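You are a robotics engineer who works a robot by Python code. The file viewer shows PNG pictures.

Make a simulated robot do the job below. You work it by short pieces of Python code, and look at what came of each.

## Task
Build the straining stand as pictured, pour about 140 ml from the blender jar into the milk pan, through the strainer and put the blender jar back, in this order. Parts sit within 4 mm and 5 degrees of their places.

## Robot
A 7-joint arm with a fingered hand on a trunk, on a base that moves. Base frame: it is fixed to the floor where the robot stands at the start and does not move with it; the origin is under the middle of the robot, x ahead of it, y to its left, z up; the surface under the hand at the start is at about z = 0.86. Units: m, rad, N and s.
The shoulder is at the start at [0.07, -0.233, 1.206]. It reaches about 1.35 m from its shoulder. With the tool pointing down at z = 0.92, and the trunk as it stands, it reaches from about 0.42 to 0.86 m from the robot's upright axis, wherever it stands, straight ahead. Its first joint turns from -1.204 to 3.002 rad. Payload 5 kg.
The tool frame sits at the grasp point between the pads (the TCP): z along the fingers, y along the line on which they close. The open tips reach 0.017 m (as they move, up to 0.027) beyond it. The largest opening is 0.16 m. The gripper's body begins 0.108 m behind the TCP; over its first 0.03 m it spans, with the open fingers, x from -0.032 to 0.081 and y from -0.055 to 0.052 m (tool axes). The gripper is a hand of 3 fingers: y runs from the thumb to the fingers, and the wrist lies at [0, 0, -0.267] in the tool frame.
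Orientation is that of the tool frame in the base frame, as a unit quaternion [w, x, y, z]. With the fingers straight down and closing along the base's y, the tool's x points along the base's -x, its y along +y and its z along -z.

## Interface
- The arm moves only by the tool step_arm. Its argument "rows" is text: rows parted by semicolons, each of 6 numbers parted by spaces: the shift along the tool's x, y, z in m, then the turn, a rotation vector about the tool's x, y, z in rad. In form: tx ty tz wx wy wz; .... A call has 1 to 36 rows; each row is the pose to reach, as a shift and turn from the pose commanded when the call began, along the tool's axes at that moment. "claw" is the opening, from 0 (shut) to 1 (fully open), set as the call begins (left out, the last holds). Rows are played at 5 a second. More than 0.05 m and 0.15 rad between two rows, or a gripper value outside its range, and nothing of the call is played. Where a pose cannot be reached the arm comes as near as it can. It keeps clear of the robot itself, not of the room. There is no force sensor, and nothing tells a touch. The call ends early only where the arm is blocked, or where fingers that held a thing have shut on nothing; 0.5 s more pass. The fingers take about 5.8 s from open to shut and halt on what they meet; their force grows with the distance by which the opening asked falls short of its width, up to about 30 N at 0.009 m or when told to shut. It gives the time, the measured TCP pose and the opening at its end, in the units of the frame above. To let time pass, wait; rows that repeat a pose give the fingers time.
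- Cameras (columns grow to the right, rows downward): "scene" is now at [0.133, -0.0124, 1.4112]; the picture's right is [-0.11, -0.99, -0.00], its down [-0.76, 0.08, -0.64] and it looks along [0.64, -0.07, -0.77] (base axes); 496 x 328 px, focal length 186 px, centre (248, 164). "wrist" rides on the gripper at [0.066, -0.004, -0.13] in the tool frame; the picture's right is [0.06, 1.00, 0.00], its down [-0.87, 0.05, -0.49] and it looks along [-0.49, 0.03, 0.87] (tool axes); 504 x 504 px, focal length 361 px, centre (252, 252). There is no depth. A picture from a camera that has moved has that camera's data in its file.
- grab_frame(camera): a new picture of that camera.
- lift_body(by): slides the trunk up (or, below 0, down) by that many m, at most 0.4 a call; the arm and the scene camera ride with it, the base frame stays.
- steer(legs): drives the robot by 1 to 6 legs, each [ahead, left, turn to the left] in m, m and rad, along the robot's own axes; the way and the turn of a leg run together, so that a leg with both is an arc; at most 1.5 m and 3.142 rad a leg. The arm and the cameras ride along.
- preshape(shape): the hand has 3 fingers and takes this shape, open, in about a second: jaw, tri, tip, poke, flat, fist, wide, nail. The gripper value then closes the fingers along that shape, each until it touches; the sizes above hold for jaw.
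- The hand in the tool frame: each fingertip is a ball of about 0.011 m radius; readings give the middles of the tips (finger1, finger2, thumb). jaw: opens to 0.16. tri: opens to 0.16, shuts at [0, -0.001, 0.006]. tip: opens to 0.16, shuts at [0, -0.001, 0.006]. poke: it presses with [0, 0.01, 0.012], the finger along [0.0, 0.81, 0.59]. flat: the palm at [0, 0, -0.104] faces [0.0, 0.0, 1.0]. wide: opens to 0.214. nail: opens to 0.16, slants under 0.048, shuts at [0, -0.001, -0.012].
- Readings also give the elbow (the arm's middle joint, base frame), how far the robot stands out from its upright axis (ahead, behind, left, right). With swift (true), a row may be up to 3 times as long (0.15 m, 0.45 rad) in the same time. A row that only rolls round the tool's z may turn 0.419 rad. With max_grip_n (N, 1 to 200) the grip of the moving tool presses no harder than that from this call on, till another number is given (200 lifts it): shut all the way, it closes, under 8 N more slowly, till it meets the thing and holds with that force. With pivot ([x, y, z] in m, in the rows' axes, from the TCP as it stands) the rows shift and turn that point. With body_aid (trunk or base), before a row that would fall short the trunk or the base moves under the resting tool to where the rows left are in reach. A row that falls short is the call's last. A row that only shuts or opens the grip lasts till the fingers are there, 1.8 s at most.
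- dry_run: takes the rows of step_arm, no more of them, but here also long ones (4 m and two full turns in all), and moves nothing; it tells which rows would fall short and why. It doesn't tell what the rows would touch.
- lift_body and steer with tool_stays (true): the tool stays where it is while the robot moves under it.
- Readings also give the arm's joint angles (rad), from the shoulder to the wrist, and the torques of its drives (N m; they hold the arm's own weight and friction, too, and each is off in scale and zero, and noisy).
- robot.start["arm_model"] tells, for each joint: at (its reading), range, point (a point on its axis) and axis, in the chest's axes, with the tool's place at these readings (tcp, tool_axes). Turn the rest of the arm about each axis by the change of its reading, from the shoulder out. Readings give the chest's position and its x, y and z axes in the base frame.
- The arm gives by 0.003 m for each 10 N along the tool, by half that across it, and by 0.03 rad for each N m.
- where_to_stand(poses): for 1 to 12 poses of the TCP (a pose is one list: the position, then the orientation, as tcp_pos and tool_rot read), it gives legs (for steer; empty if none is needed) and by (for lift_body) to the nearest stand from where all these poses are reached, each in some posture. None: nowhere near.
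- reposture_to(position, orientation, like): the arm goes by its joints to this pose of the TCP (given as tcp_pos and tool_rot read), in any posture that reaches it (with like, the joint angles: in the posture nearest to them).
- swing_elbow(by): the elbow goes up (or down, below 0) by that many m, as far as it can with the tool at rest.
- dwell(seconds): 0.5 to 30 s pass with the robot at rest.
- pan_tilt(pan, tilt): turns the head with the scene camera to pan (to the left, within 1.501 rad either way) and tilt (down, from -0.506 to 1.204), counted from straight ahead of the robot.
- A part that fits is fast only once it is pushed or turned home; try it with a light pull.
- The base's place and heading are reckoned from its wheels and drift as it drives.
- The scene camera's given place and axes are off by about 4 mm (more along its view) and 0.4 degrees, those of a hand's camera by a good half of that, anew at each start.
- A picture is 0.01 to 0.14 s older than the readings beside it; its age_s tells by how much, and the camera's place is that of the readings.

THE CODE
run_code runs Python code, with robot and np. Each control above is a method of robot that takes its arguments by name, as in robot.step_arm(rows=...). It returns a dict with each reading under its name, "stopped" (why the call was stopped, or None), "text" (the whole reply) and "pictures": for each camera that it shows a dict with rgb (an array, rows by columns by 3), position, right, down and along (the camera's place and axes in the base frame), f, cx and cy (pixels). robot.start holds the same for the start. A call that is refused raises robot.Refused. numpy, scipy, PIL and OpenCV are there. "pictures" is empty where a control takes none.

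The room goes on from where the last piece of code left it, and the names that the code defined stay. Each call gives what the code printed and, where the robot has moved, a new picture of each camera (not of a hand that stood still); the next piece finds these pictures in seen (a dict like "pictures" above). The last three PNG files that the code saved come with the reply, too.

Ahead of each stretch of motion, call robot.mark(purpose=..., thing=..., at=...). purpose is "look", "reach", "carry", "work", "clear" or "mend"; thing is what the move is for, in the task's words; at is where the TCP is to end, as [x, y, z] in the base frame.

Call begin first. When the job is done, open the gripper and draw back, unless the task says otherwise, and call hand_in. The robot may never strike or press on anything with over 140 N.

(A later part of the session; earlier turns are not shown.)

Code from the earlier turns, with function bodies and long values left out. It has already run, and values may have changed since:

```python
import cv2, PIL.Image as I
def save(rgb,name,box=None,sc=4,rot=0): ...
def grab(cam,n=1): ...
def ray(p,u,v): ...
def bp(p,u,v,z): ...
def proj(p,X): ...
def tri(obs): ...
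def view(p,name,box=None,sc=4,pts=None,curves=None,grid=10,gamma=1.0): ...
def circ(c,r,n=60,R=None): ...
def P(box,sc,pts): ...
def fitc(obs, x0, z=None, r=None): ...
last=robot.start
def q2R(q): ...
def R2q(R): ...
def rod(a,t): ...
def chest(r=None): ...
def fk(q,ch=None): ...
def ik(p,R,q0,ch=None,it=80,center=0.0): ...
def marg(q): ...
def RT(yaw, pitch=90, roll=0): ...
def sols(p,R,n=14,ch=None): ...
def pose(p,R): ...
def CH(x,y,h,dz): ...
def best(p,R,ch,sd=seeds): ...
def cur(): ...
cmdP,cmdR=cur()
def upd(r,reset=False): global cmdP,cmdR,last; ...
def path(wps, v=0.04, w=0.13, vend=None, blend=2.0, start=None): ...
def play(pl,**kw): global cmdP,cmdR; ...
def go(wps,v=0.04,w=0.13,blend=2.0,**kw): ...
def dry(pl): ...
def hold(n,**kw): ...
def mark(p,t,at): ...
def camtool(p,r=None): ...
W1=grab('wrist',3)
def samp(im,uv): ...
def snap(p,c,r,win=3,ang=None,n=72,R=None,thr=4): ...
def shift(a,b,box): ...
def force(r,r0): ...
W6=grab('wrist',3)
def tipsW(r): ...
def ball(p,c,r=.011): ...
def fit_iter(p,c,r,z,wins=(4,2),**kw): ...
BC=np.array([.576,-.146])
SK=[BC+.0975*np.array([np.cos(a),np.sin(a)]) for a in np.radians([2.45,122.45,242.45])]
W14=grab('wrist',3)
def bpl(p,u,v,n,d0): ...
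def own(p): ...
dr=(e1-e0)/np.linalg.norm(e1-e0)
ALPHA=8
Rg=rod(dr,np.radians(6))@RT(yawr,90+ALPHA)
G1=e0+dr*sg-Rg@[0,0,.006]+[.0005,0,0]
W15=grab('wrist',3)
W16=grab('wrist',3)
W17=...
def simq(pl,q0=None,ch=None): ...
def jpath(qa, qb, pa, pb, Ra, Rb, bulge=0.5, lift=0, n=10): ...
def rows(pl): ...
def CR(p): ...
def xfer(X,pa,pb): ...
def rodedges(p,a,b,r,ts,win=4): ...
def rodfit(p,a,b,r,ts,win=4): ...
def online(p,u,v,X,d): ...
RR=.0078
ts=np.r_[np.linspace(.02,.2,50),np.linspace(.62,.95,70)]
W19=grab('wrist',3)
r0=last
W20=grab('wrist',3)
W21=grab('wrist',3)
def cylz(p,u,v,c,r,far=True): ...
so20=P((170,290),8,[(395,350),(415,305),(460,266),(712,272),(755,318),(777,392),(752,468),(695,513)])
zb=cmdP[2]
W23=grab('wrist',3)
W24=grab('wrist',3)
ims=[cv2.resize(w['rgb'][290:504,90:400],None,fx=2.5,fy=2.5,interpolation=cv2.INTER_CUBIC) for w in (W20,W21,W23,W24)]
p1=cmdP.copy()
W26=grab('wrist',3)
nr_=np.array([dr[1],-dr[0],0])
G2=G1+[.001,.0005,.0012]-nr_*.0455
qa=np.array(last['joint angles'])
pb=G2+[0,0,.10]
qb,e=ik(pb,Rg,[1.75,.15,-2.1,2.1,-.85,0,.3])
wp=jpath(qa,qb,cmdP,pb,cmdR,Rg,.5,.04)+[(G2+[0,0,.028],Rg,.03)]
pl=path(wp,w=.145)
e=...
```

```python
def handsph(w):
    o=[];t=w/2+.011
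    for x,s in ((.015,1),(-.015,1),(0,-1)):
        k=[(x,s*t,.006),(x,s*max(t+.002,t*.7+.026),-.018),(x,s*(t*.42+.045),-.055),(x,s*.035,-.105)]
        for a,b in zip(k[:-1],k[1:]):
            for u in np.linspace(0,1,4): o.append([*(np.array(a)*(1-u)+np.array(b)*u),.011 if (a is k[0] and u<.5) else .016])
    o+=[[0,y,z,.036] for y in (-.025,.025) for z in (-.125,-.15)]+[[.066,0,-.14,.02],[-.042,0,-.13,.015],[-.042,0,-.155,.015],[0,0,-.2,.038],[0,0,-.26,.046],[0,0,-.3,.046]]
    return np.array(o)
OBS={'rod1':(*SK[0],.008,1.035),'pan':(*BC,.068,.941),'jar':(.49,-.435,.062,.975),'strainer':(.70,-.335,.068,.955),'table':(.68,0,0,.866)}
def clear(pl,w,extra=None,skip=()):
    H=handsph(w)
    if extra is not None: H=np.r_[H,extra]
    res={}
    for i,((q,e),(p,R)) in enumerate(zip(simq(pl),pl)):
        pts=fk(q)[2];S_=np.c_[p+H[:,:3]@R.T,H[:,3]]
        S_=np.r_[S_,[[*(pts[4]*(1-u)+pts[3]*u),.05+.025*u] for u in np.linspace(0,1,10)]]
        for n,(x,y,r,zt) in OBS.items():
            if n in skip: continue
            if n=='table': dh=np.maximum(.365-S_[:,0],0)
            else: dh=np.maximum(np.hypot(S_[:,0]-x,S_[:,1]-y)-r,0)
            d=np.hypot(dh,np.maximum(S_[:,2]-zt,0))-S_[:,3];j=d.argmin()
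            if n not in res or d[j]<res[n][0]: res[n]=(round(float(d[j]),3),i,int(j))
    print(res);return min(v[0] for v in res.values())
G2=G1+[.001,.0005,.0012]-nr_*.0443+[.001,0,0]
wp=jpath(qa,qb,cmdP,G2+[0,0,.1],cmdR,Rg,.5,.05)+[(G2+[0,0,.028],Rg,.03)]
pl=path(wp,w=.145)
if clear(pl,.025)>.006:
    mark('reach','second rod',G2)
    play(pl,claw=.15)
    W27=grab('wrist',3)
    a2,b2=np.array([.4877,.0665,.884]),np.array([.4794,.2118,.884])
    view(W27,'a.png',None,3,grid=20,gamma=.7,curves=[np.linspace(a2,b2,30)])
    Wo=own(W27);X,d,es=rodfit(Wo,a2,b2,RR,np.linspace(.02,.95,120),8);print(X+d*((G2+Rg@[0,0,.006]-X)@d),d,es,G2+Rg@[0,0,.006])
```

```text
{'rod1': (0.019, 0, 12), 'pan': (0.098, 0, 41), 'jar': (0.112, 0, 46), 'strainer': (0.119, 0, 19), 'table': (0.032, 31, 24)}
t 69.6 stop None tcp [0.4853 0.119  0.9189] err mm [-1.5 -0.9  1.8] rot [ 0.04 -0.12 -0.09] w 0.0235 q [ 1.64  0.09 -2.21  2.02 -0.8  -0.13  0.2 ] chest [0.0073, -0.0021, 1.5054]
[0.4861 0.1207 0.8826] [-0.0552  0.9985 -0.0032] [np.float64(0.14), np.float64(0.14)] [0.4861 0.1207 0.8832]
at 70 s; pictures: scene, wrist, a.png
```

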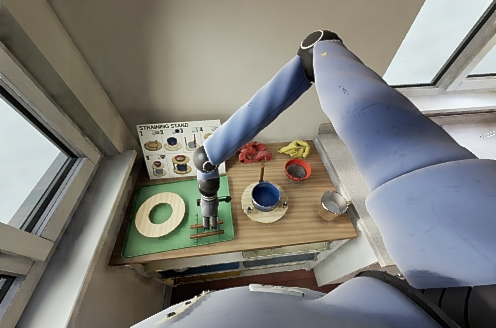

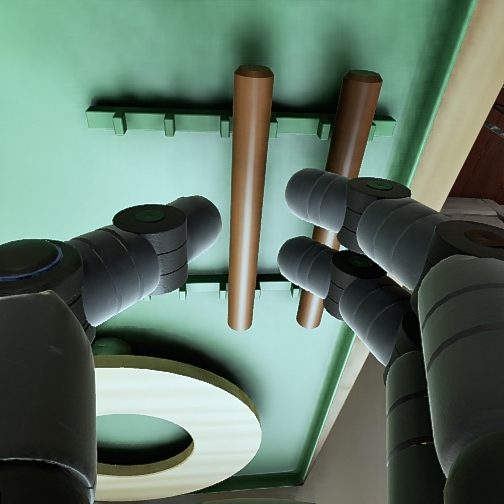

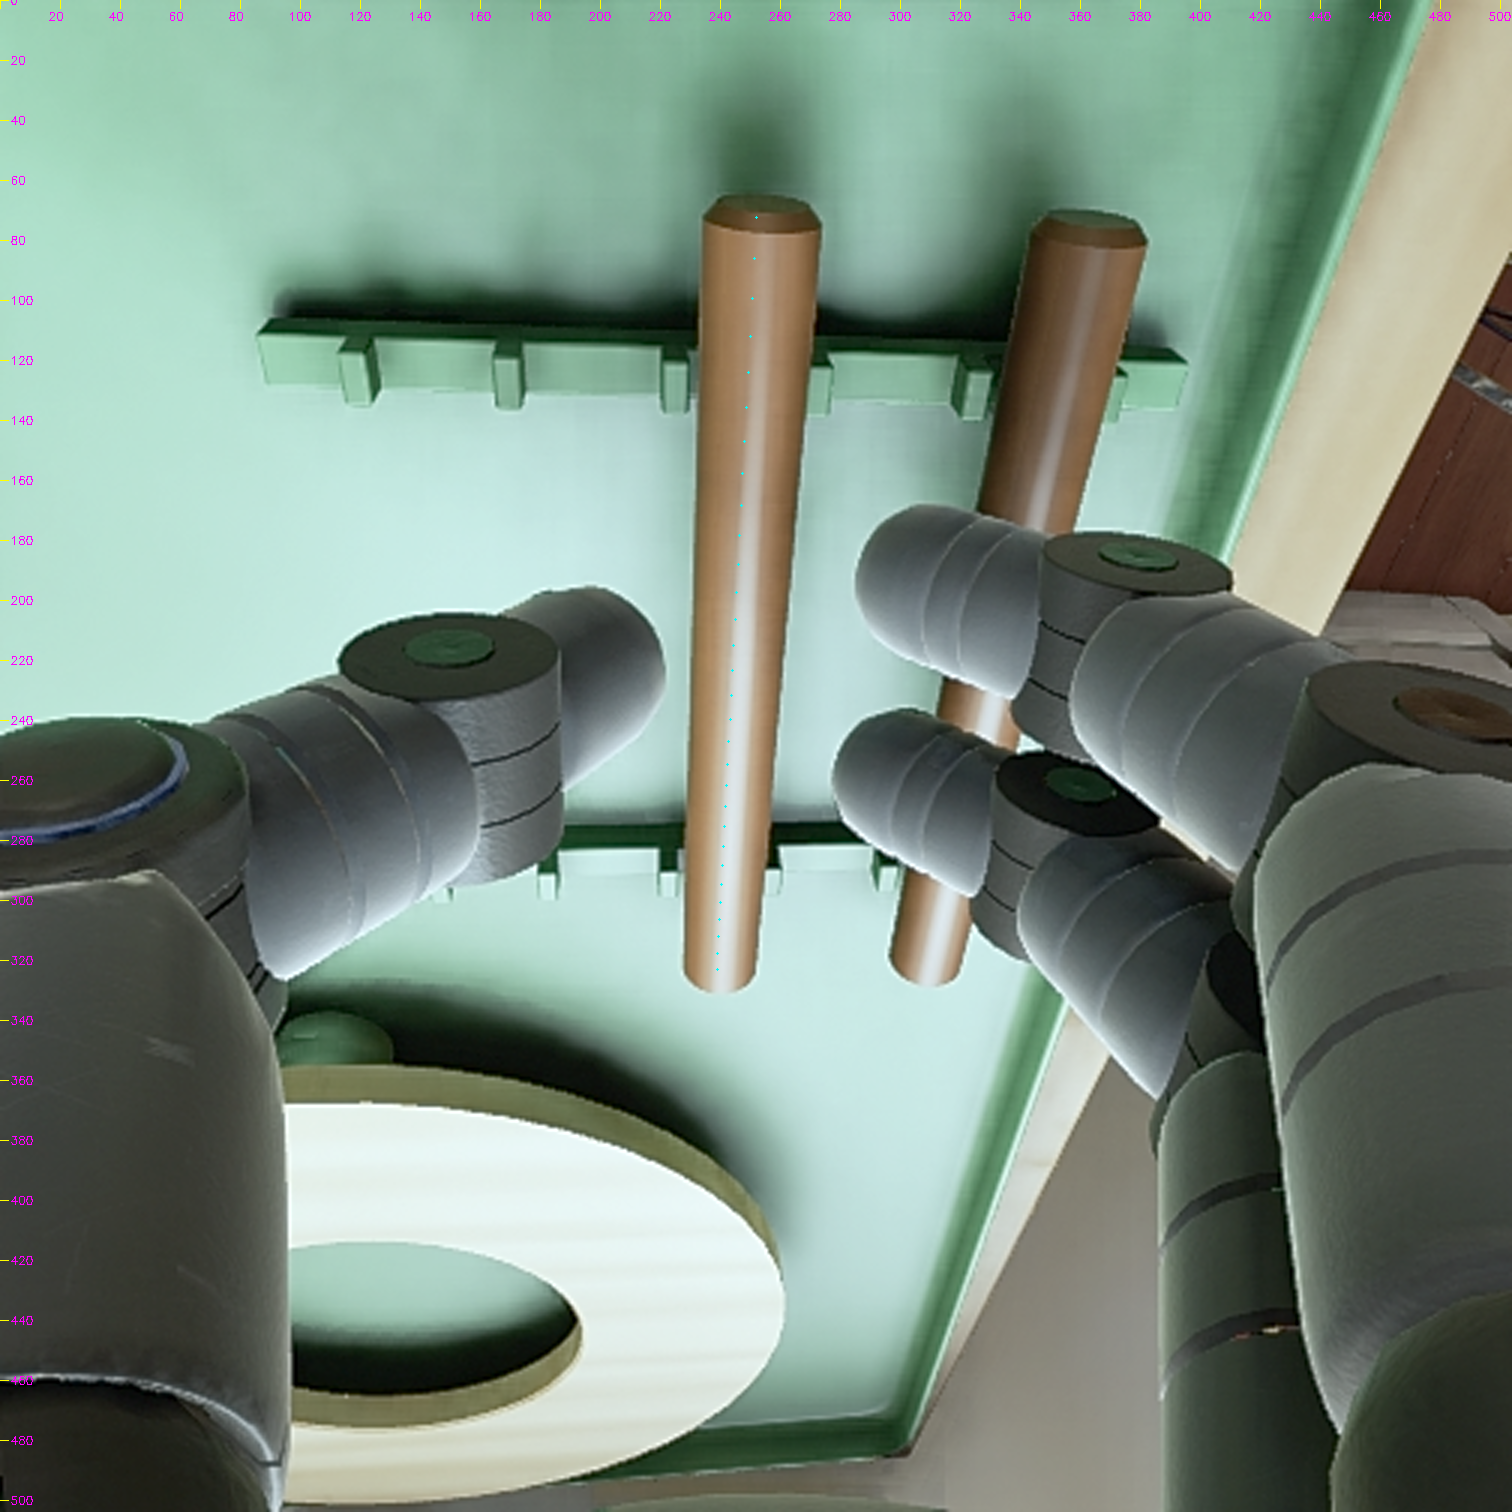

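```python
def pickrod(G,a_,b_):
    ft=np.array(last['fingertips']);r0=last
    go([(G,None,.01)],blend=1)
    Wa=grab('wrist',3);Wo=own(Wa);X,d,es=rodfit(Wo,a_,b_,RR,np.linspace(.02,.95,120),9);c=G+cmdR@[0,0,.006];off=X+d*((c-X)@d)-c
    print('off mm',(off*1000).round(1),d,es,last['fingertips'],force(last,r0))
    if np.linalg.norm(off)<.003 and np.abs(np.array(last['fingertips'])-ft).max()<.002:
        hold(1,claw=0,max_grip_n=30);print(last['fingertips'])
    return Wa
G2=G2+[.0004,0,-.0012]
W28=pickrod(G2,a2,b2)
W29=grab('wrist',3)
def carryplan(sk,yaw,lift=.04):
    Ri=RT(yaw,ALPHA);pa=cmdP+[0,0,.09];qa=simq([(pa,cmdR)])[-1][0]
    pb=np.array([*sk,1.055])-Ri@[0,0,.004]
    qb,e=ik(pb,Ri,[.6,1.2,-1.8,2.3,.95,-.2,2.2])
    pl=path([(cmdP+[0,0,.02],None,.015),(pa,None)]+jpath(qa,qb,pa,pb,cmdR,Ri,.4,lift)+[(pb-[0,0,.04],Ri,.02)],w=.148,blend=1.5)
    for (q,e),(p,R) in list(zip(simq(pl),pl))[2::4]+[(simq(pl)[-1],pl[-1])]:
        f=fk(q);print(p.round(3),q.round(2),round(e,4),f[2][3].round(2),f[2][4].round(2))
    ex=np.array([[s*.99,0,.006-s*.139,.008] for s in np.linspace(-.088,.05,12)])
    clear(pl[3:],.012,ex);dry(pl);return pl
pl=carryplan(SK[2],25,.06)
```

```text
t 70.6 stop None tcp [0.4848 0.1187 0.8882] err mm [-2.4 -1.2  0.3] rot [-0.01  0.09  0.5 ] w 0.0235 q [ 1.59  0.09 -2.23  1.98 -0.79 -0.15  0.15] chest [0.0071, -0.0017, 1.5053]
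off mm [0.8 0.1 1.7] [-0.0554  0.9985 -0.0045] [np.float64(0.18), np.float64(0.19)] [[0.0157, 0.0226, 0.0056], [-0.0145, 0.0227, 0.0069], [0.0004, -0.0237, 0.0046]] [ 0.8  0.2 -0.8]
t 71.9 stop None tcp [0.4851 0.1187 0.8885] err mm [-2.1 -1.2  0.6] rot [-0.01  0.09  0.5 ] w 0.0115 q [ 1.59  0.09 -2.23  1.98 -0.79 -0.15  0.15] chest [0.0071, -0.0018, 1.5053]
[[0.0141, 0.0152, 0.0059], [-0.0147, 0.0153, 0.0066], [0.0, -0.0159, 0.0044]]
[0.487 0.12  0.942] [ 1.66  0.11 -2.19  2.03 -0.82 -0.1   0.2 ] 0.0 [ 0.63 -0.26  1.54] [0.54 0.07 1.3 ]
[0.47  0.114 1.   ] [ 1.63  0.36 -2.1   2.12 -0.68 -0.    0.37] 0.0 [ 0.61 -0.4   1.52] [ 0.56 -0.02  1.32]
[0.461 0.1   1.036] [ 1.49  0.62 -2.02  2.18 -0.48  0.08  0.62] 0.0 [ 0.55 -0.53  1.45] [ 0.56 -0.14  1.29]
[0.467 0.074 1.068] [ 1.33  0.84 -1.96  2.23 -0.26  0.13  0.92] 0.0 [ 0.46 -0.63  1.4 ] [ 0.52 -0.24  1.24]
[0.484 0.031 1.089] [ 1.16  1.02 -1.92  2.27  0.    0.13  1.25] 0.0 [ 0.36 -0.69  1.36] [ 0.46 -0.31  1.19]
[ 0.506 -0.032  1.092] [ 0.97  1.15 -1.9   2.31  0.31  0.07  1.57] 0.0 [ 0.28 -0.73  1.35] [ 0.37 -0.36  1.15]
[ 0.523 -0.119  1.079] [ 0.78  1.22 -1.9   2.34  0.66 -0.04  1.87] 0.0 [ 0.22 -0.75  1.34] [ 0.29 -0.39  1.12]
[ 0.527 -0.225  1.055] [ 0.59  1.24 -1.89  2.35  1.05 -0.17  2.13] 0.0 [ 0.18 -0.75  1.32] [ 0.21 -0.39  1.09]
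[ 0.527 -0.234  1.016] [ 0.56  1.2  -1.9   2.27  1.1  -0.15  2.17] 0.0 [ 0.19 -0.74  1.3 ] [ 0.21 -0.39  1.05]
{'rod1': (0.103, 22, 46), 'pan': (0.02, 30, 47), 'jar': (0.059, 30, 21), 'strainer': (0.109, 30, 14), 'table': (0.053, 30, 46)}
34 every row is in reach
fingertips at the last pose, as now bent (base frame): [[0.54, -0.245, 1.031], [0.537, -0.247, 1.001], [0.524, -0.219, 1.016]]
at 72 s; pictures: scene, wrist
```

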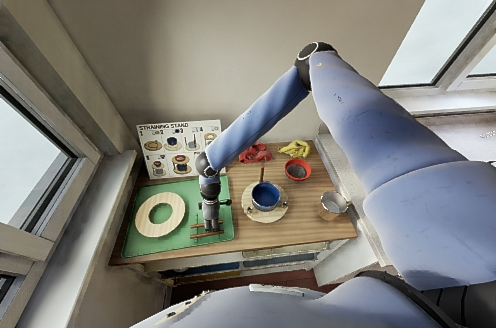

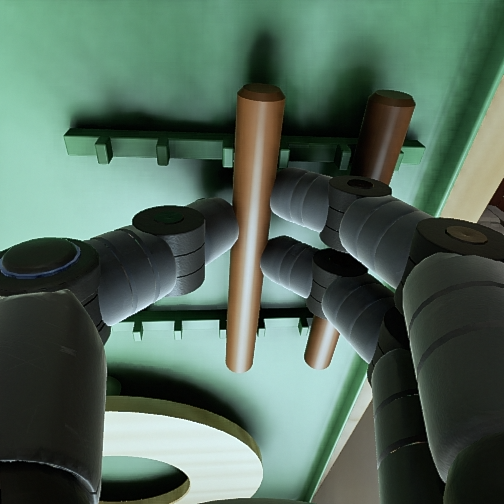

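```python
mark('carry','second rod',[*SK[2],.978])
play(pl);print(last['fingertips'])
W30=grab('wrist',3)
def rodvs(Wg,Wn,a_,b_,sk):
    X,d,es=rodfit(Wg,a_,b_,RR,ts,6);a=X+d*((a_-X)@d);b=X+d*((b_-X)@d);print('at grip',a,b,es)
    a,b=xfer(a,Wg,Wn),xfer(b,Wg,Wn);print('xfer',a,b)
    X,d,es=rodfit(Wn,a,b,RR,ts,5);a2_,b2_=[online(Wn,*proj(Wn,q)[0],X,d) for q in (a,b)];print('fit',a2_,b2_,es)
    q=proj(Wn,np.array([*sk,.908]))[0].astype(int);box=(q[0]-60,q[1]-60,q[0]+60,q[1]+50);print(box)
    view(Wn,'a.png',box,10,gamma=.7,curves=[circ([*sk,.908],.013,30),circ(b,RR,20)])
    return a,b,box
a,b,box=rodvs(W29,W30,a2,b2,SK[2])
```

```text
t 79.2 stop None tcp [ 0.526  -0.2349  1.0163] err mm [-1.3 -0.8  0.7] rot [-0.28 -0.    0.31] w 0.0114 q [ 0.56  1.19 -1.9   2.28  1.09 -0.16  2.14] chest [0.0024, -0.0073, 1.5038]
[[0.0141, 0.0152, 0.0059], [-0.0149, 0.0139, 0.0062], [0.0, -0.0159, 0.0044]]
at grip [0.4879 0.0666 0.8882] [0.4802 0.2119 0.8853] [np.float64(0.28), np.float64(0.41)]
xfer [ 0.5269 -0.2338  1.068 ] [ 0.5289 -0.2317  0.9225]
fit [ 0.529  -0.2328  1.0674] [ 0.5327 -0.2292  0.9162] [np.float64(0.11), np.float64(0.28)]
(np.int64(180), np.int64(318), np.int64(300), np.int64(428))
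at 79 s; pictures: scene, wrist, a.png
```

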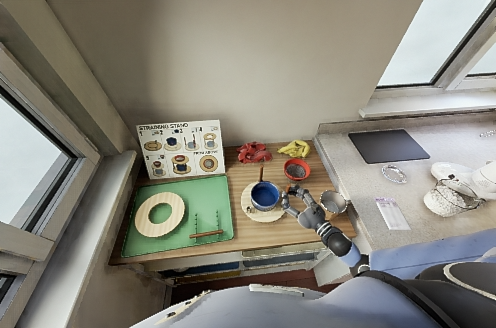

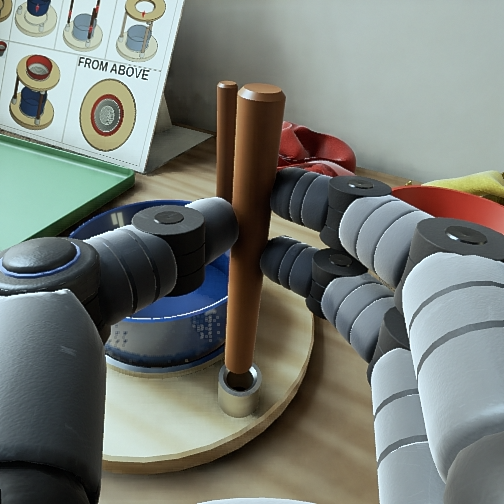

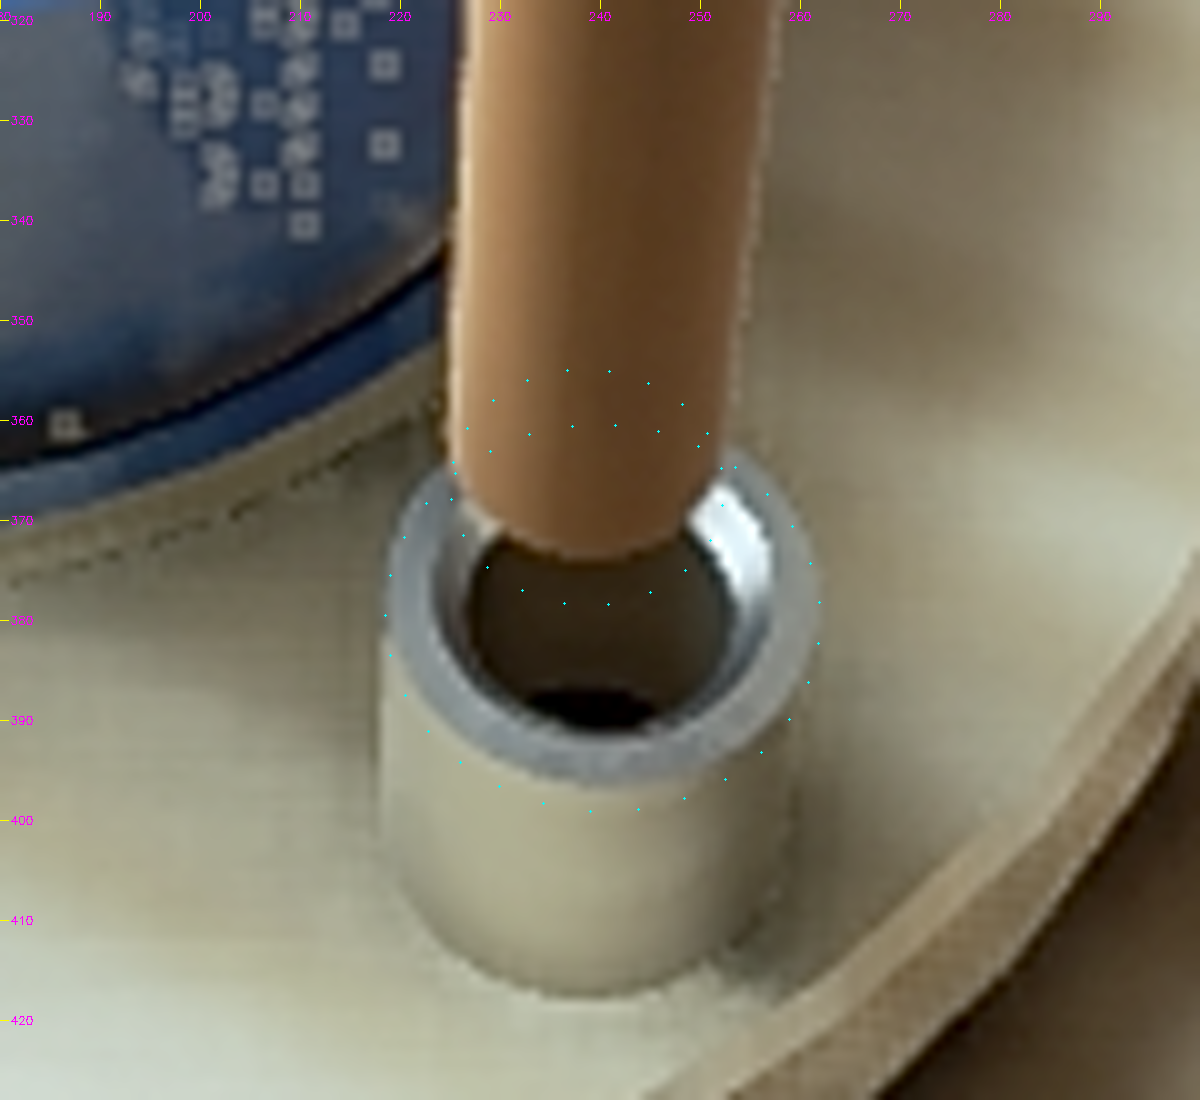

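```python
so19=P((170,300),8,[(378,490),(395,420),(450,372),(690,388),(728,430),(745,500),(722,575),(660,625),(610,637)])
c19=fitc([(W19,so19)],[*SK[0],.908,.013],z=.908)[0];c19r=fitc([(W19,so19)],[*SK[0],.908,.013],r=.013)[0]
c20=fitc([(W20,so20)],[*SK[0],.908,.013],z=.908)[0]
so30=P(box,10,[(385,590),(402,515),(445,468),(735,452),(790,500),(820,595),(795,695),(715,768),(610,788),(490,757),(412,685)])
c30=fitc([(W30,so30)],[*SK[2],.908,.013],z=.908)[0];c30r=fitc([(W30,so30)],[*SK[2],.908,.013],r=.013)[0]
print(c19,c19r,c30,c30r)
print(c19[:3]-W19['position'],c20[:3]-W20['position'],c30[:3]-W30['position'])
tip=xfer(bp(W29,239.2,362.3,.884),W29,W30);print('tip',tip,'top',xfer(bp(W29,261,94,.884),W29,W30))
print('first rod tip vs socket',xfer(bp(W16,240.3,362,.884),W16,W19)-c19[:3])
```

```text
[ 0.6744 -0.1423  0.908   0.0128] [ 0.676  -0.1416  0.9057  0.013 ] [ 0.5321 -0.2319  0.908   0.013 ] [ 0.5317 -0.232   0.9086  0.013 ]
[ 0.1137  0.0489 -0.1728] [ 0.1158  0.0489 -0.1539] [ 0.1162  0.0499 -0.1918]
tip [ 0.5302 -0.2312  0.9244] top [ 0.5307 -0.2319  1.0692]
first rod tip vs socket [ 0.0001 -0.     -0.0015]
at 79 s; pictures: none, as the robot has not moved
```

```python
def insert(tip,c):
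    r0=last;p1=cmdP+[c[0]-tip[0],c[1]-tip[1],0];depth=tip[2]-.002-.884
    go([(p1-[0,0,.008],None,.008),(p1-[0,0,depth-.014],None,.006)],blend=1)
    F=force(last,r0);print(F)
    if F[2]<5:
        go([(p1-[0,0,depth+.004],None,.006)],blend=1);print(force(last,r0),last['fingertips'])
    return r0
r0=insert(tip,c30)
W31=grab('wrist',3)
print(shift(W30,W31,(236,80,290,108)),xfer(tip,W30,W31))
```

```text
t 80.6 stop None tcp [ 0.5281 -0.2338  0.9915] err mm [-1.1  1.   0.4] rot [-0.45 -0.04  0.17] w 0.0114 q [ 0.56  1.16 -1.92  2.23  1.11 -0.15  2.16] chest [0.0024, -0.0064, 1.5049]
[-2.8 -1.9  1.4]
t 81.9 stop None tcp [ 0.5288 -0.2348  0.9785] err mm [-0.4 -0.   5.4] rot [ 0.09 -0.25  0.14] w 0.0115 q [ 0.55  1.15 -1.91  2.2   1.12 -0.13  2.18] chest [0.0019, -0.0077, 1.5051]
[-2.  -2.1 14.5] [[0.0141, 0.0152, 0.0059], [-0.0159, 0.0147, 0.0061], [0.0, -0.0159, 0.0044]]
(-1.05, -2.96, 0.964) [ 0.5319 -0.2308  0.8866]
at 82 s; pictures: scene, wrist
```

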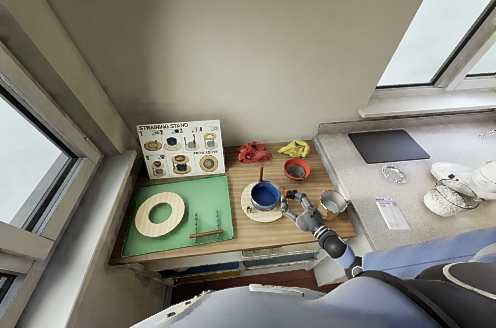

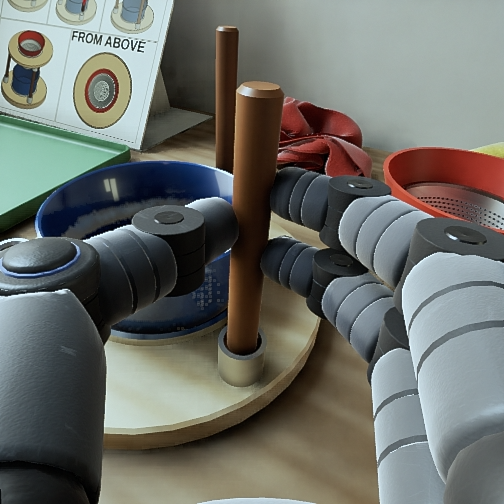

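```python
OBS['rod3']=(*SK[2],.008,1.035)
mark('clear','second rod',cmdP+[-.02,-.01,.1])
hold(1,claw=.18)
W32=grab('wrist',2)
G3=G2-nr_*.0445;a3,b3=a2-nr_*.0445,b2-nr_*.0445
pa=cmdP+[-.022,-.01,.092];qa=simq([(pa,cmdR)])[-1][0]
qb,e=ik(G3+[0,0,.09],Rg,[1.7,.15,-2.15,2.1,-.85,0,.3])
pl=path([(pa,None,.035)]+jpath(qa,qb,pa,G3+[0,0,.09],cmdR,Rg,.4,.05)+[(G3+[0,0,.028],Rg,.03)],w=.148,blend=1.5)
for (q,e),(p,R) in list(zip(simq(pl),pl))[1::3]:
    f=fk(q);print(p.round(3),q.round(2),round(e,4),f[2][3].round(2),f[2][4].round(2))
clear(pl,.028);clear(pl[2:],.028);dry(pl+[(G3,Rg)])
```

```text
t 83.0 stop None tcp [ 0.5286 -0.2353  0.974 ] err mm [-0.6 -0.5  0.9] rot [ 0.07 -0.09  0.29] w 0.0291 q [ 0.54  1.14 -1.92  2.2   1.12 -0.13  2.18] chest [0.0025, -0.0084, 1.5031]
[ 0.519 -0.239  1.015] [ 0.56  1.2  -1.91  2.28  1.11 -0.15  2.16] 0.0 [ 0.18 -0.75  1.3 ] [ 0.2  -0.4   1.05]
[ 0.506 -0.198  1.072] [ 0.64  1.27 -1.92  2.38  0.92 -0.11  2.03] 0.0 [ 0.18 -0.76  1.33] [ 0.21 -0.41  1.11]
[ 0.497 -0.115  1.084] [ 0.79  1.24 -1.91  2.36  0.61 -0.    1.84] 0.0 [ 0.21 -0.76  1.34] [ 0.28 -0.4   1.12]
[ 0.48  -0.048  1.091] [ 0.93  1.18 -1.9   2.34  0.33  0.08  1.61] 0.0 [ 0.26 -0.74  1.35] [ 0.34 -0.38  1.15]
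[0.46  0.005 1.09 ] [ 1.07  1.09 -1.91  2.31  0.08  0.12  1.36] 0.0 [ 0.32 -0.72  1.35] [ 0.41 -0.34  1.18]
[0.441 0.045 1.079] [ 1.2   0.97 -1.92  2.28 -0.14  0.14  1.12] 0.0 [ 0.39 -0.68  1.37] [ 0.46 -0.29  1.21]
[0.427 0.074 1.059] [ 1.33  0.82 -1.95  2.26 -0.34  0.11  0.88] 0.0 [ 0.46 -0.62  1.39] [ 0.5  -0.22  1.25]
[0.421 0.093 1.034] [ 1.45  0.64 -1.99  2.23 -0.51  0.05  0.66] 0.0 [ 0.53 -0.55  1.43] [ 0.53 -0.15  1.28]
[0.424 0.106 1.008] [ 1.55  0.44 -2.04  2.19 -0.67 -0.02  0.48] 0.0 [ 0.59 -0.45  1.48] [ 0.53 -0.06  1.31]
[0.437 0.115 0.986] [ 1.64  0.21 -2.09  2.15 -0.83 -0.09  0.34] 0.0 [ 0.62 -0.32  1.53] [0.51 0.04 1.33]
[0.443 0.117 0.926] [ 1.6   0.1  -2.16  2.08 -0.86 -0.18  0.24] 0.0 [ 0.63 -0.26  1.5 ] [0.5  0.07 1.28]
{'rod1': (0.135, 6, 12), 'pan': (0.035, 0, 24), 'jar': (0.047, 0, 21), 'strainer': (0.096, 0, 14), 'table': (0.03, 32, 24), 'rod3': (0.005, 0, 24)}
{'rod1': (0.135, 4, 12), 'pan': (0.098, 0, 12), 'jar': (0.071, 0, 19), 'strainer': (0.131, 0, 14), 'table': (0.03, 30, 24), 'rod3': (0.009, 1, 12)}
34 every row is in reach
fingertips at the last pose, as now bent (base frame): [[0.416, 0.101, 0.882], [0.415, 0.13, 0.885], [0.466, 0.118, 0.88]]
at 83 s; pictures: scene, wrist
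```

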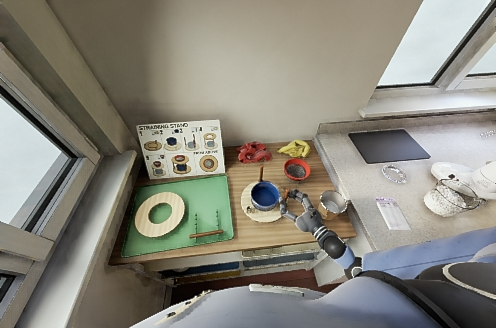

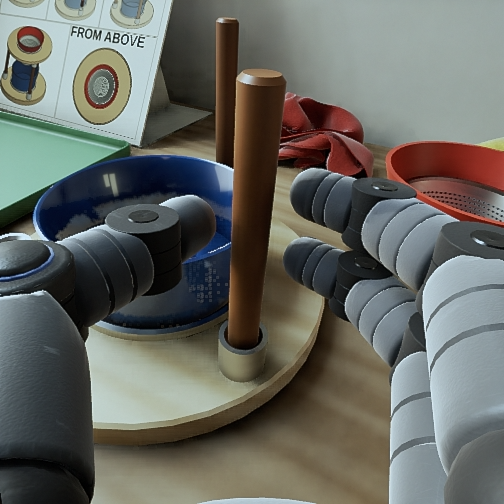

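```python
mark('reach','third rod',G3)
play(pl)
W33=grab('wrist',3)
Wo=own(W33);X,d,es=rodfit(Wo,a3,b3,RR,np.linspace(.02,.95,120),8);c=G3+Rg@[0,0,.006];off=X+d*((c-X)@d)-c;print(off,d,es)
view(W33,'a.png',None,3,grid=20,gamma=.7,curves=[np.linspace(a3,b3,30)])
```

```text
t 90.2 stop None tcp [0.4413 0.1177 0.9163] err mm [-1.4  0.2  0.4] rot [-0.25 -0.16  0.41] w 0.0293 q [ 1.59  0.1  -2.18  2.08 -0.86 -0.2   0.24] chest [0.0063, -0.0016, 1.5058]
[-0.0014 -0.0001  0.0021] [-0.0584  0.9983 -0.0048] [np.float64(0.21), np.float64(0.14)]
at 90 s; pictures: scene, wrist, a.png
```

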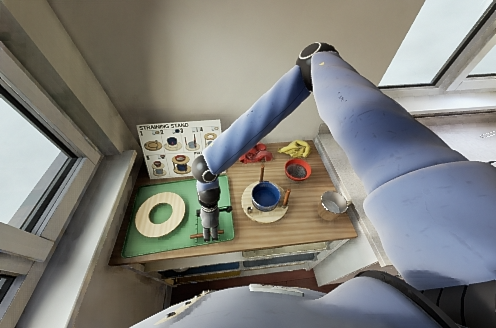

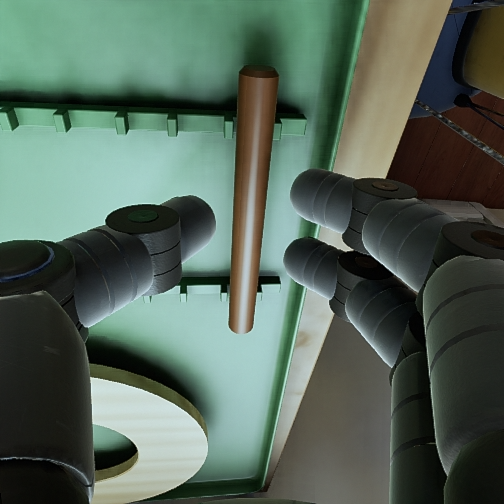

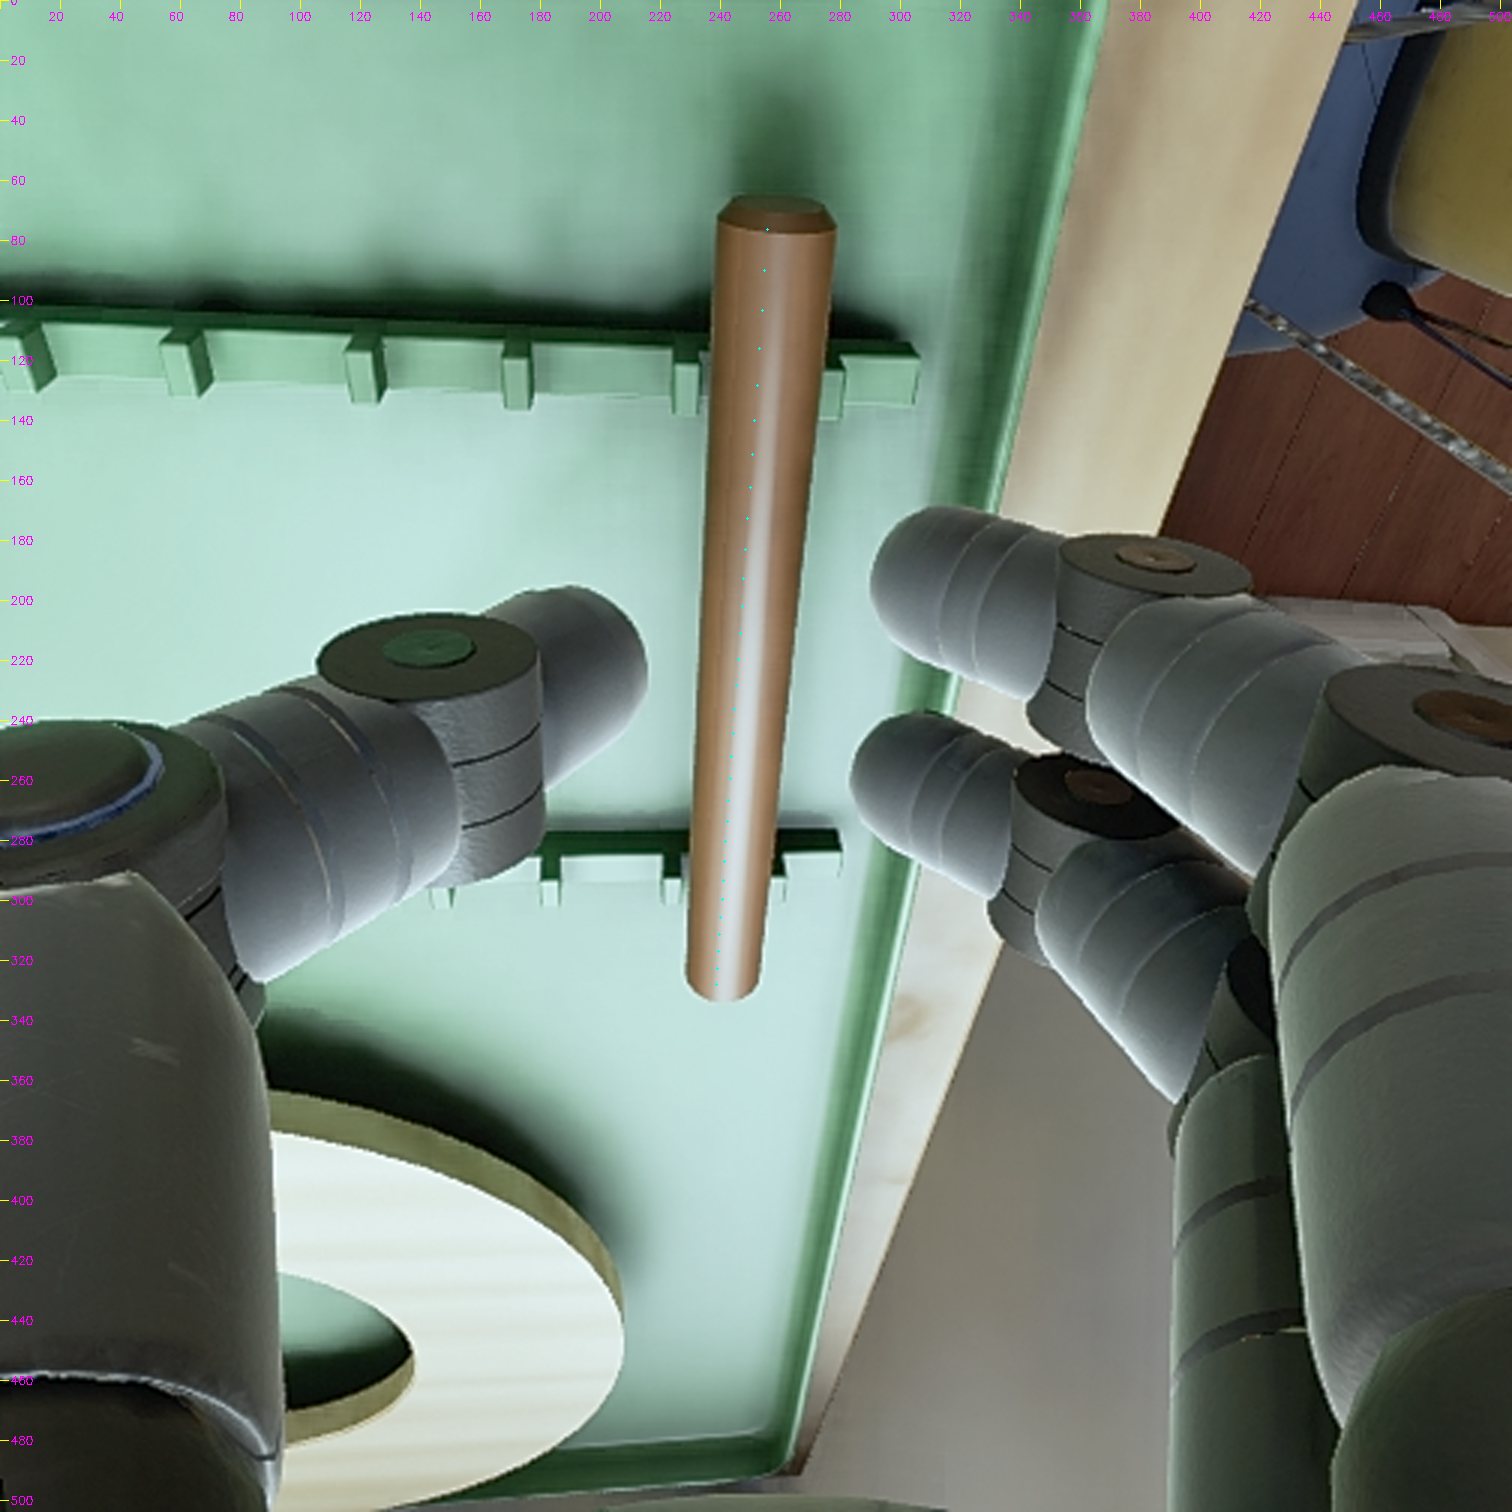

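```python
print('rim',bp(W33,1000/3,490/3,.878))
G3=G3+[-.001,0,.0005]
W34=pickrod(G3,a3,b3)
W35=grab('wrist',3)
pl=carryplan(SK[1],30,.05)
```

```text
rim [0.4008 0.0988 0.878 ]
t 91.3 stop None tcp [0.4405 0.1165 0.889 ] err mm [-1.2 -1.   0.6] rot [-0.25 -0.16  0.41] w 0.0293 q [ 1.55  0.09 -2.2   2.05 -0.85 -0.23  0.21] chest [0.0064, -0.0018, 1.5057]
off mm [0.1 0.  1.8] [-0.0568  0.9984 -0.006 ] [np.float64(0.23), np.float64(0.15)] [[0.0144, 0.0257, 0.0057], [-0.0153, 0.0245, 0.0073], [0.0001, -0.0264, 0.005]] [ 0.3 -0.5  2.3]
t 92.8 stop None tcp [0.4404 0.1166 0.8891] err mm [-1.3 -0.9  0.7] rot [-0.18 -0.08  0.41] w 0.0123 q [ 1.55  0.09 -2.2   2.05 -0.85 -0.23  0.21] chest [0.0062, -0.0018, 1.5057]
[[0.0149, 0.0146, 0.0067], [-0.0149, 0.0138, 0.0056], [-0.0003, -0.0171, 0.0037]]
[0.442 0.117 0.944] [ 1.62  0.12 -2.15  2.11 -0.88 -0.18  0.26] 0.0 [ 0.63 -0.27  1.51] [0.5  0.07 1.3 ]
[0.422 0.129 1.002] [ 1.56  0.36 -2.04  2.18 -0.71 -0.07  0.4 ] 0.0 [ 0.61 -0.4   1.49] [ 0.52 -0.01  1.32]
[0.414 0.137 1.041] [ 1.4   0.59 -1.96  2.22 -0.48  0.02  0.62] 0.0 [ 0.55 -0.52  1.41] [ 0.52 -0.11  1.28]
[0.423 0.132 1.078] [ 1.22  0.77 -1.89  2.26 -0.23  0.06  0.91] 0.0 [ 0.47 -0.6   1.35] [ 0.49 -0.19  1.22]
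[0.449 0.108 1.099] [ 1.01  0.9  -1.83  2.29  0.06  0.03  1.21] 0.0 [ 0.39 -0.65  1.3 ] [ 0.43 -0.25  1.17]
[0.48  0.065 1.101] [ 0.8   0.97 -1.78  2.33  0.37 -0.07  1.5 ] 0.0 [ 0.32 -0.67  1.26] [ 0.35 -0.27  1.12]
[0.507 0.    1.081] [ 0.58  0.98 -1.74  2.36  0.72 -0.21  1.74] 0.0 [ 0.25 -0.68  1.22] [ 0.27 -0.27  1.09]
[ 0.52  -0.066  1.04 ] [ 0.41  0.94 -1.69  2.35  1.02 -0.32  1.89] 0.0 [ 0.21 -0.66  1.17] [ 0.22 -0.25  1.06]
[ 0.52  -0.066  1.016] [ 0.4   0.93 -1.7   2.3   1.02 -0.29  1.92] 0.0 [ 0.21 -0.66  1.17] [ 0.22 -0.25  1.04]
{'rod1': (0.127, 28, 2), 'pan': (0.021, 28, 46), 'jar': (0.149, 19, 60), 'strainer': (0.204, 29, 19), 'table': (0.053, 29, 46), 'rod3': (0.075, 27, 19)}
33 every row is in reach
fingertips at the last pose, as now bent (base frame): [[0.534, -0.075, 1.03], [0.53, -0.077, 1.0], [0.514, -0.05, 1.015]]
at 93 s; pictures: scene, wrist
```

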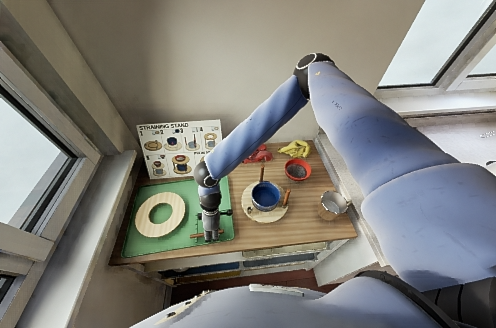

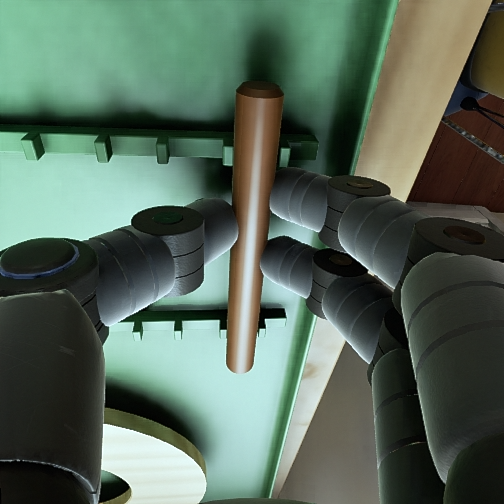

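```python
mark('carry','third rod',[*SK[1],.978])
play(pl);print(last['fingertips'])
W36=grab('wrist',3)
a,b,box=rodvs(W35,W36,a3,b3,SK[1])
print(shift(W35,W36,(236,78,286,105)))
```

```text
t 99.7 stop None tcp [ 0.519  -0.0656  1.0153] err mm [-1.3  0.1 -0.3] rot [-0.07 -0.21 -0.01] w 0.0123 q [ 0.4   0.92 -1.71  2.3   1.03 -0.3   1.9 ] chest [0.0025, -0.0059, 1.5055]
[[0.0149, 0.0146, 0.0067], [-0.0149, 0.0138, 0.0056], [-0.0003, -0.0171, 0.0037]]
at grip [0.4437 0.0641 0.8884] [0.4351 0.2094 0.8856] [np.float64(0.24), np.float64(0.72)]
xfer [ 0.5182 -0.0652  1.0688] [ 0.5205 -0.0636  0.9233]
fit [ 0.5229 -0.0626  1.0674] [ 0.5234 -0.0619  0.9185] [np.float64(0.16), np.float64(0.09)]
(np.int64(181), np.int64(318), np.int64(301), np.int64(428))
(2.48, 12.0, 0.064)
at 100 s; pictures: scene, wrist, a.png
```

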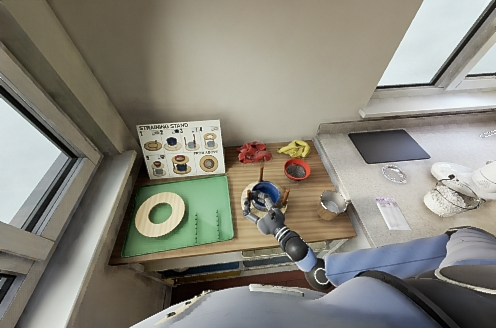

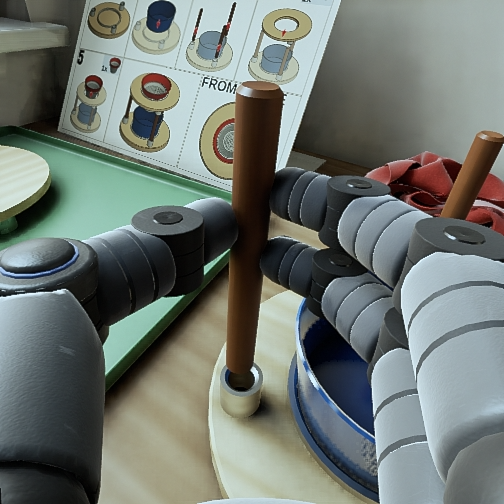

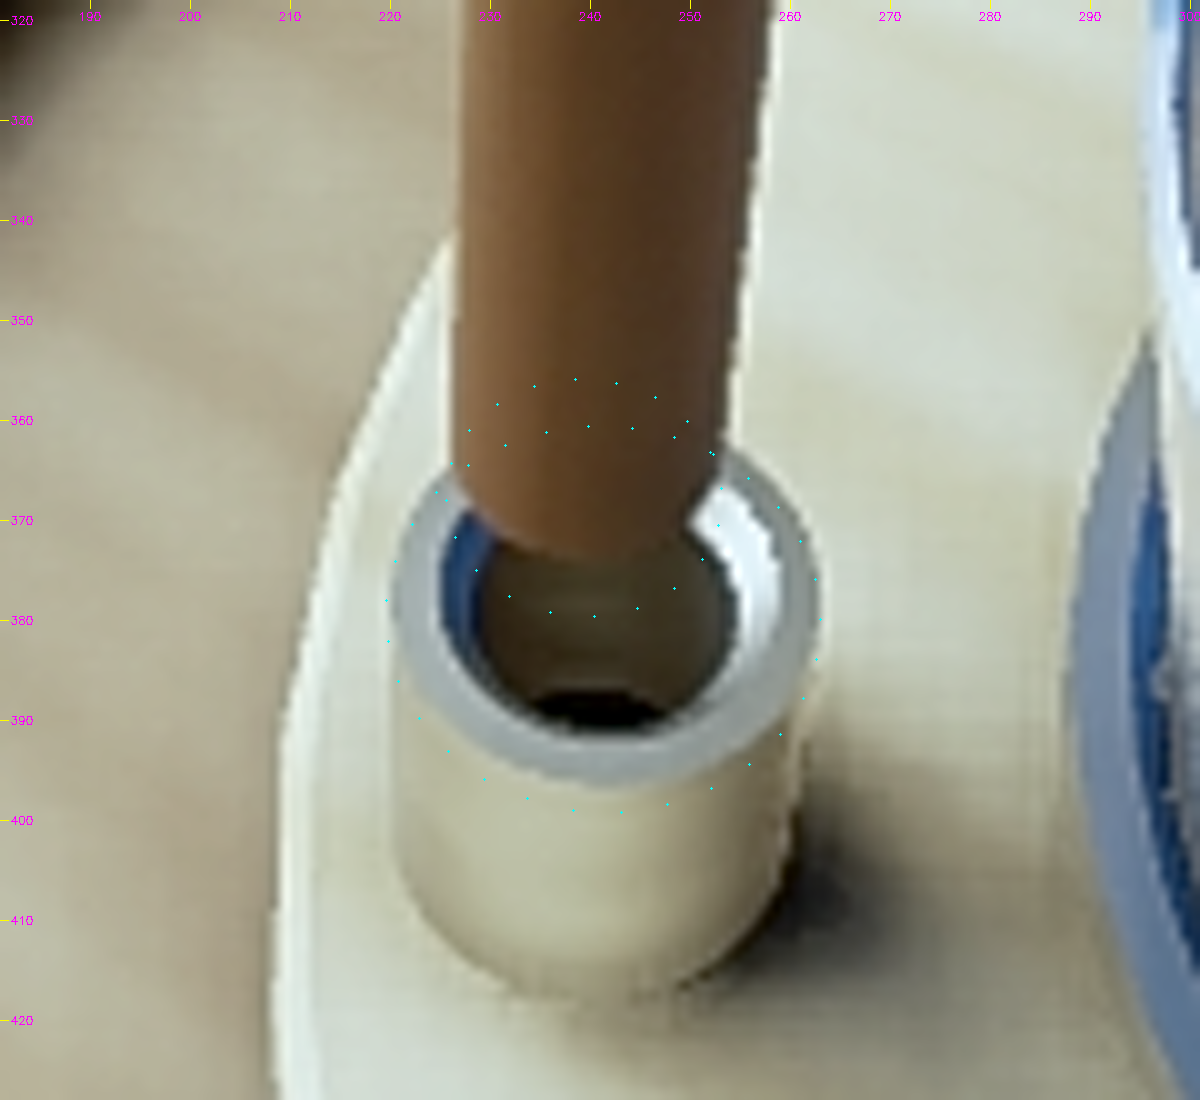

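```python
so36=P(box,10,[(392,590),(410,515),(452,468),(738,450),(795,500),(824,595),(800,695),(720,768),(615,788),(495,757),(418,685)])
c36=fitc([(W36,so36)],[*SK[1],.908,.013],z=.908)[0]
tip=xfer(bp(W35,240.2,362.3,.8845),W35,W36);print(c36,tip)
c36[:2]=tip[:2]+.8*(c36[:2]-tip[:2])
r0=insert(tip,c36)
W37=grab('wrist',3)
print(shift(W36,W37,(236,80,286,108)),xfer(tip,W36,W37))
```

```text
[ 0.525  -0.0633  0.908   0.013 ] [ 0.5215 -0.0633  0.9266]
t 101.2 stop None tcp [ 0.5219 -0.0674  0.9896] err mm [-1.2 -1.6  0.6] rot [-0.19 -0.08 -0.08] w 0.0123 q [ 0.39  0.9  -1.7   2.25  1.02 -0.27  1.93] chest [0.0024, -0.0058, 1.5055]
[-3.3 -1.6  1.7]
t 102.3 stop None tcp [ 0.5198 -0.0662  0.9769] err mm [-3.3 -0.4  5.9] rot [-0.04 -0.28  0.17] w 0.0123 q [ 0.39  0.89 -1.72  2.22  1.03 -0.25  1.94] chest [0.0017, -0.0063, 1.5057]
[-3.5 -1.9 17. ] [[0.0149, 0.0146, 0.0067], [-0.0149, 0.0138, 0.0056], [-0.0003, -0.0171, 0.0037]]
(-1.83, -2.99, 0.939) [ 0.524  -0.0614  0.8872]
at 103 s; pictures: scene, wrist
```

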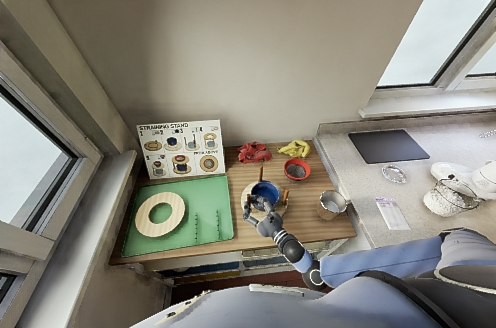

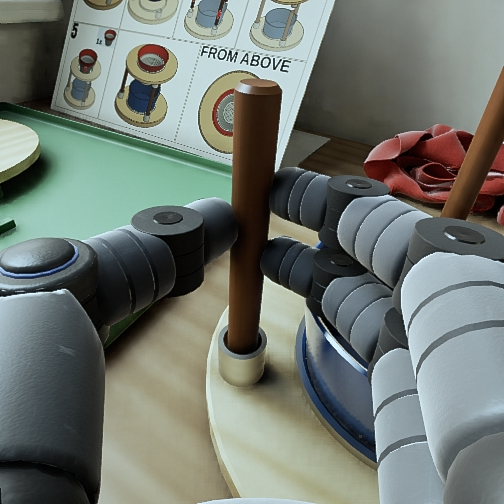

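```python
OBS['rod2']=(*SK[1],.008,1.035)
mark('clear','third rod',cmdP+[-.03,-.02,.09])
hold(1,claw=.2)
W38=grab('wrist',3)
RV={'W1':W1,'W6':W6,'W14':W14,'W15':W15,'W17':W17,'W27':W27,'W33':W33,'W36':W36,'W38':W38}
cv=[circ([.559,.363,.889],.116,180),circ([.559,.363,.889],.056,90)]
view(W15,'a.png',(85,355,335,504),6,gamma=.5,curves=cv)
view(W14,'b.png',(85,315,335,504),6,gamma=.5,curves=cv)
view(W36,'c.png',(0,135,80,245),10,gamma=.5,curves=cv)
```

```text
t 103.8 stop None tcp [ 0.5217 -0.066   0.9714] err mm [-1.4 -0.2  0.4] rot [-0.09 -0.13  0.01] w 0.0316 q [ 0.39  0.89 -1.72  2.21  1.03 -0.25  1.95] chest [0.0028, -0.0062, 1.5051]
at 104 s; pictures: scene, wrist, a.png, b.png, c.png
```

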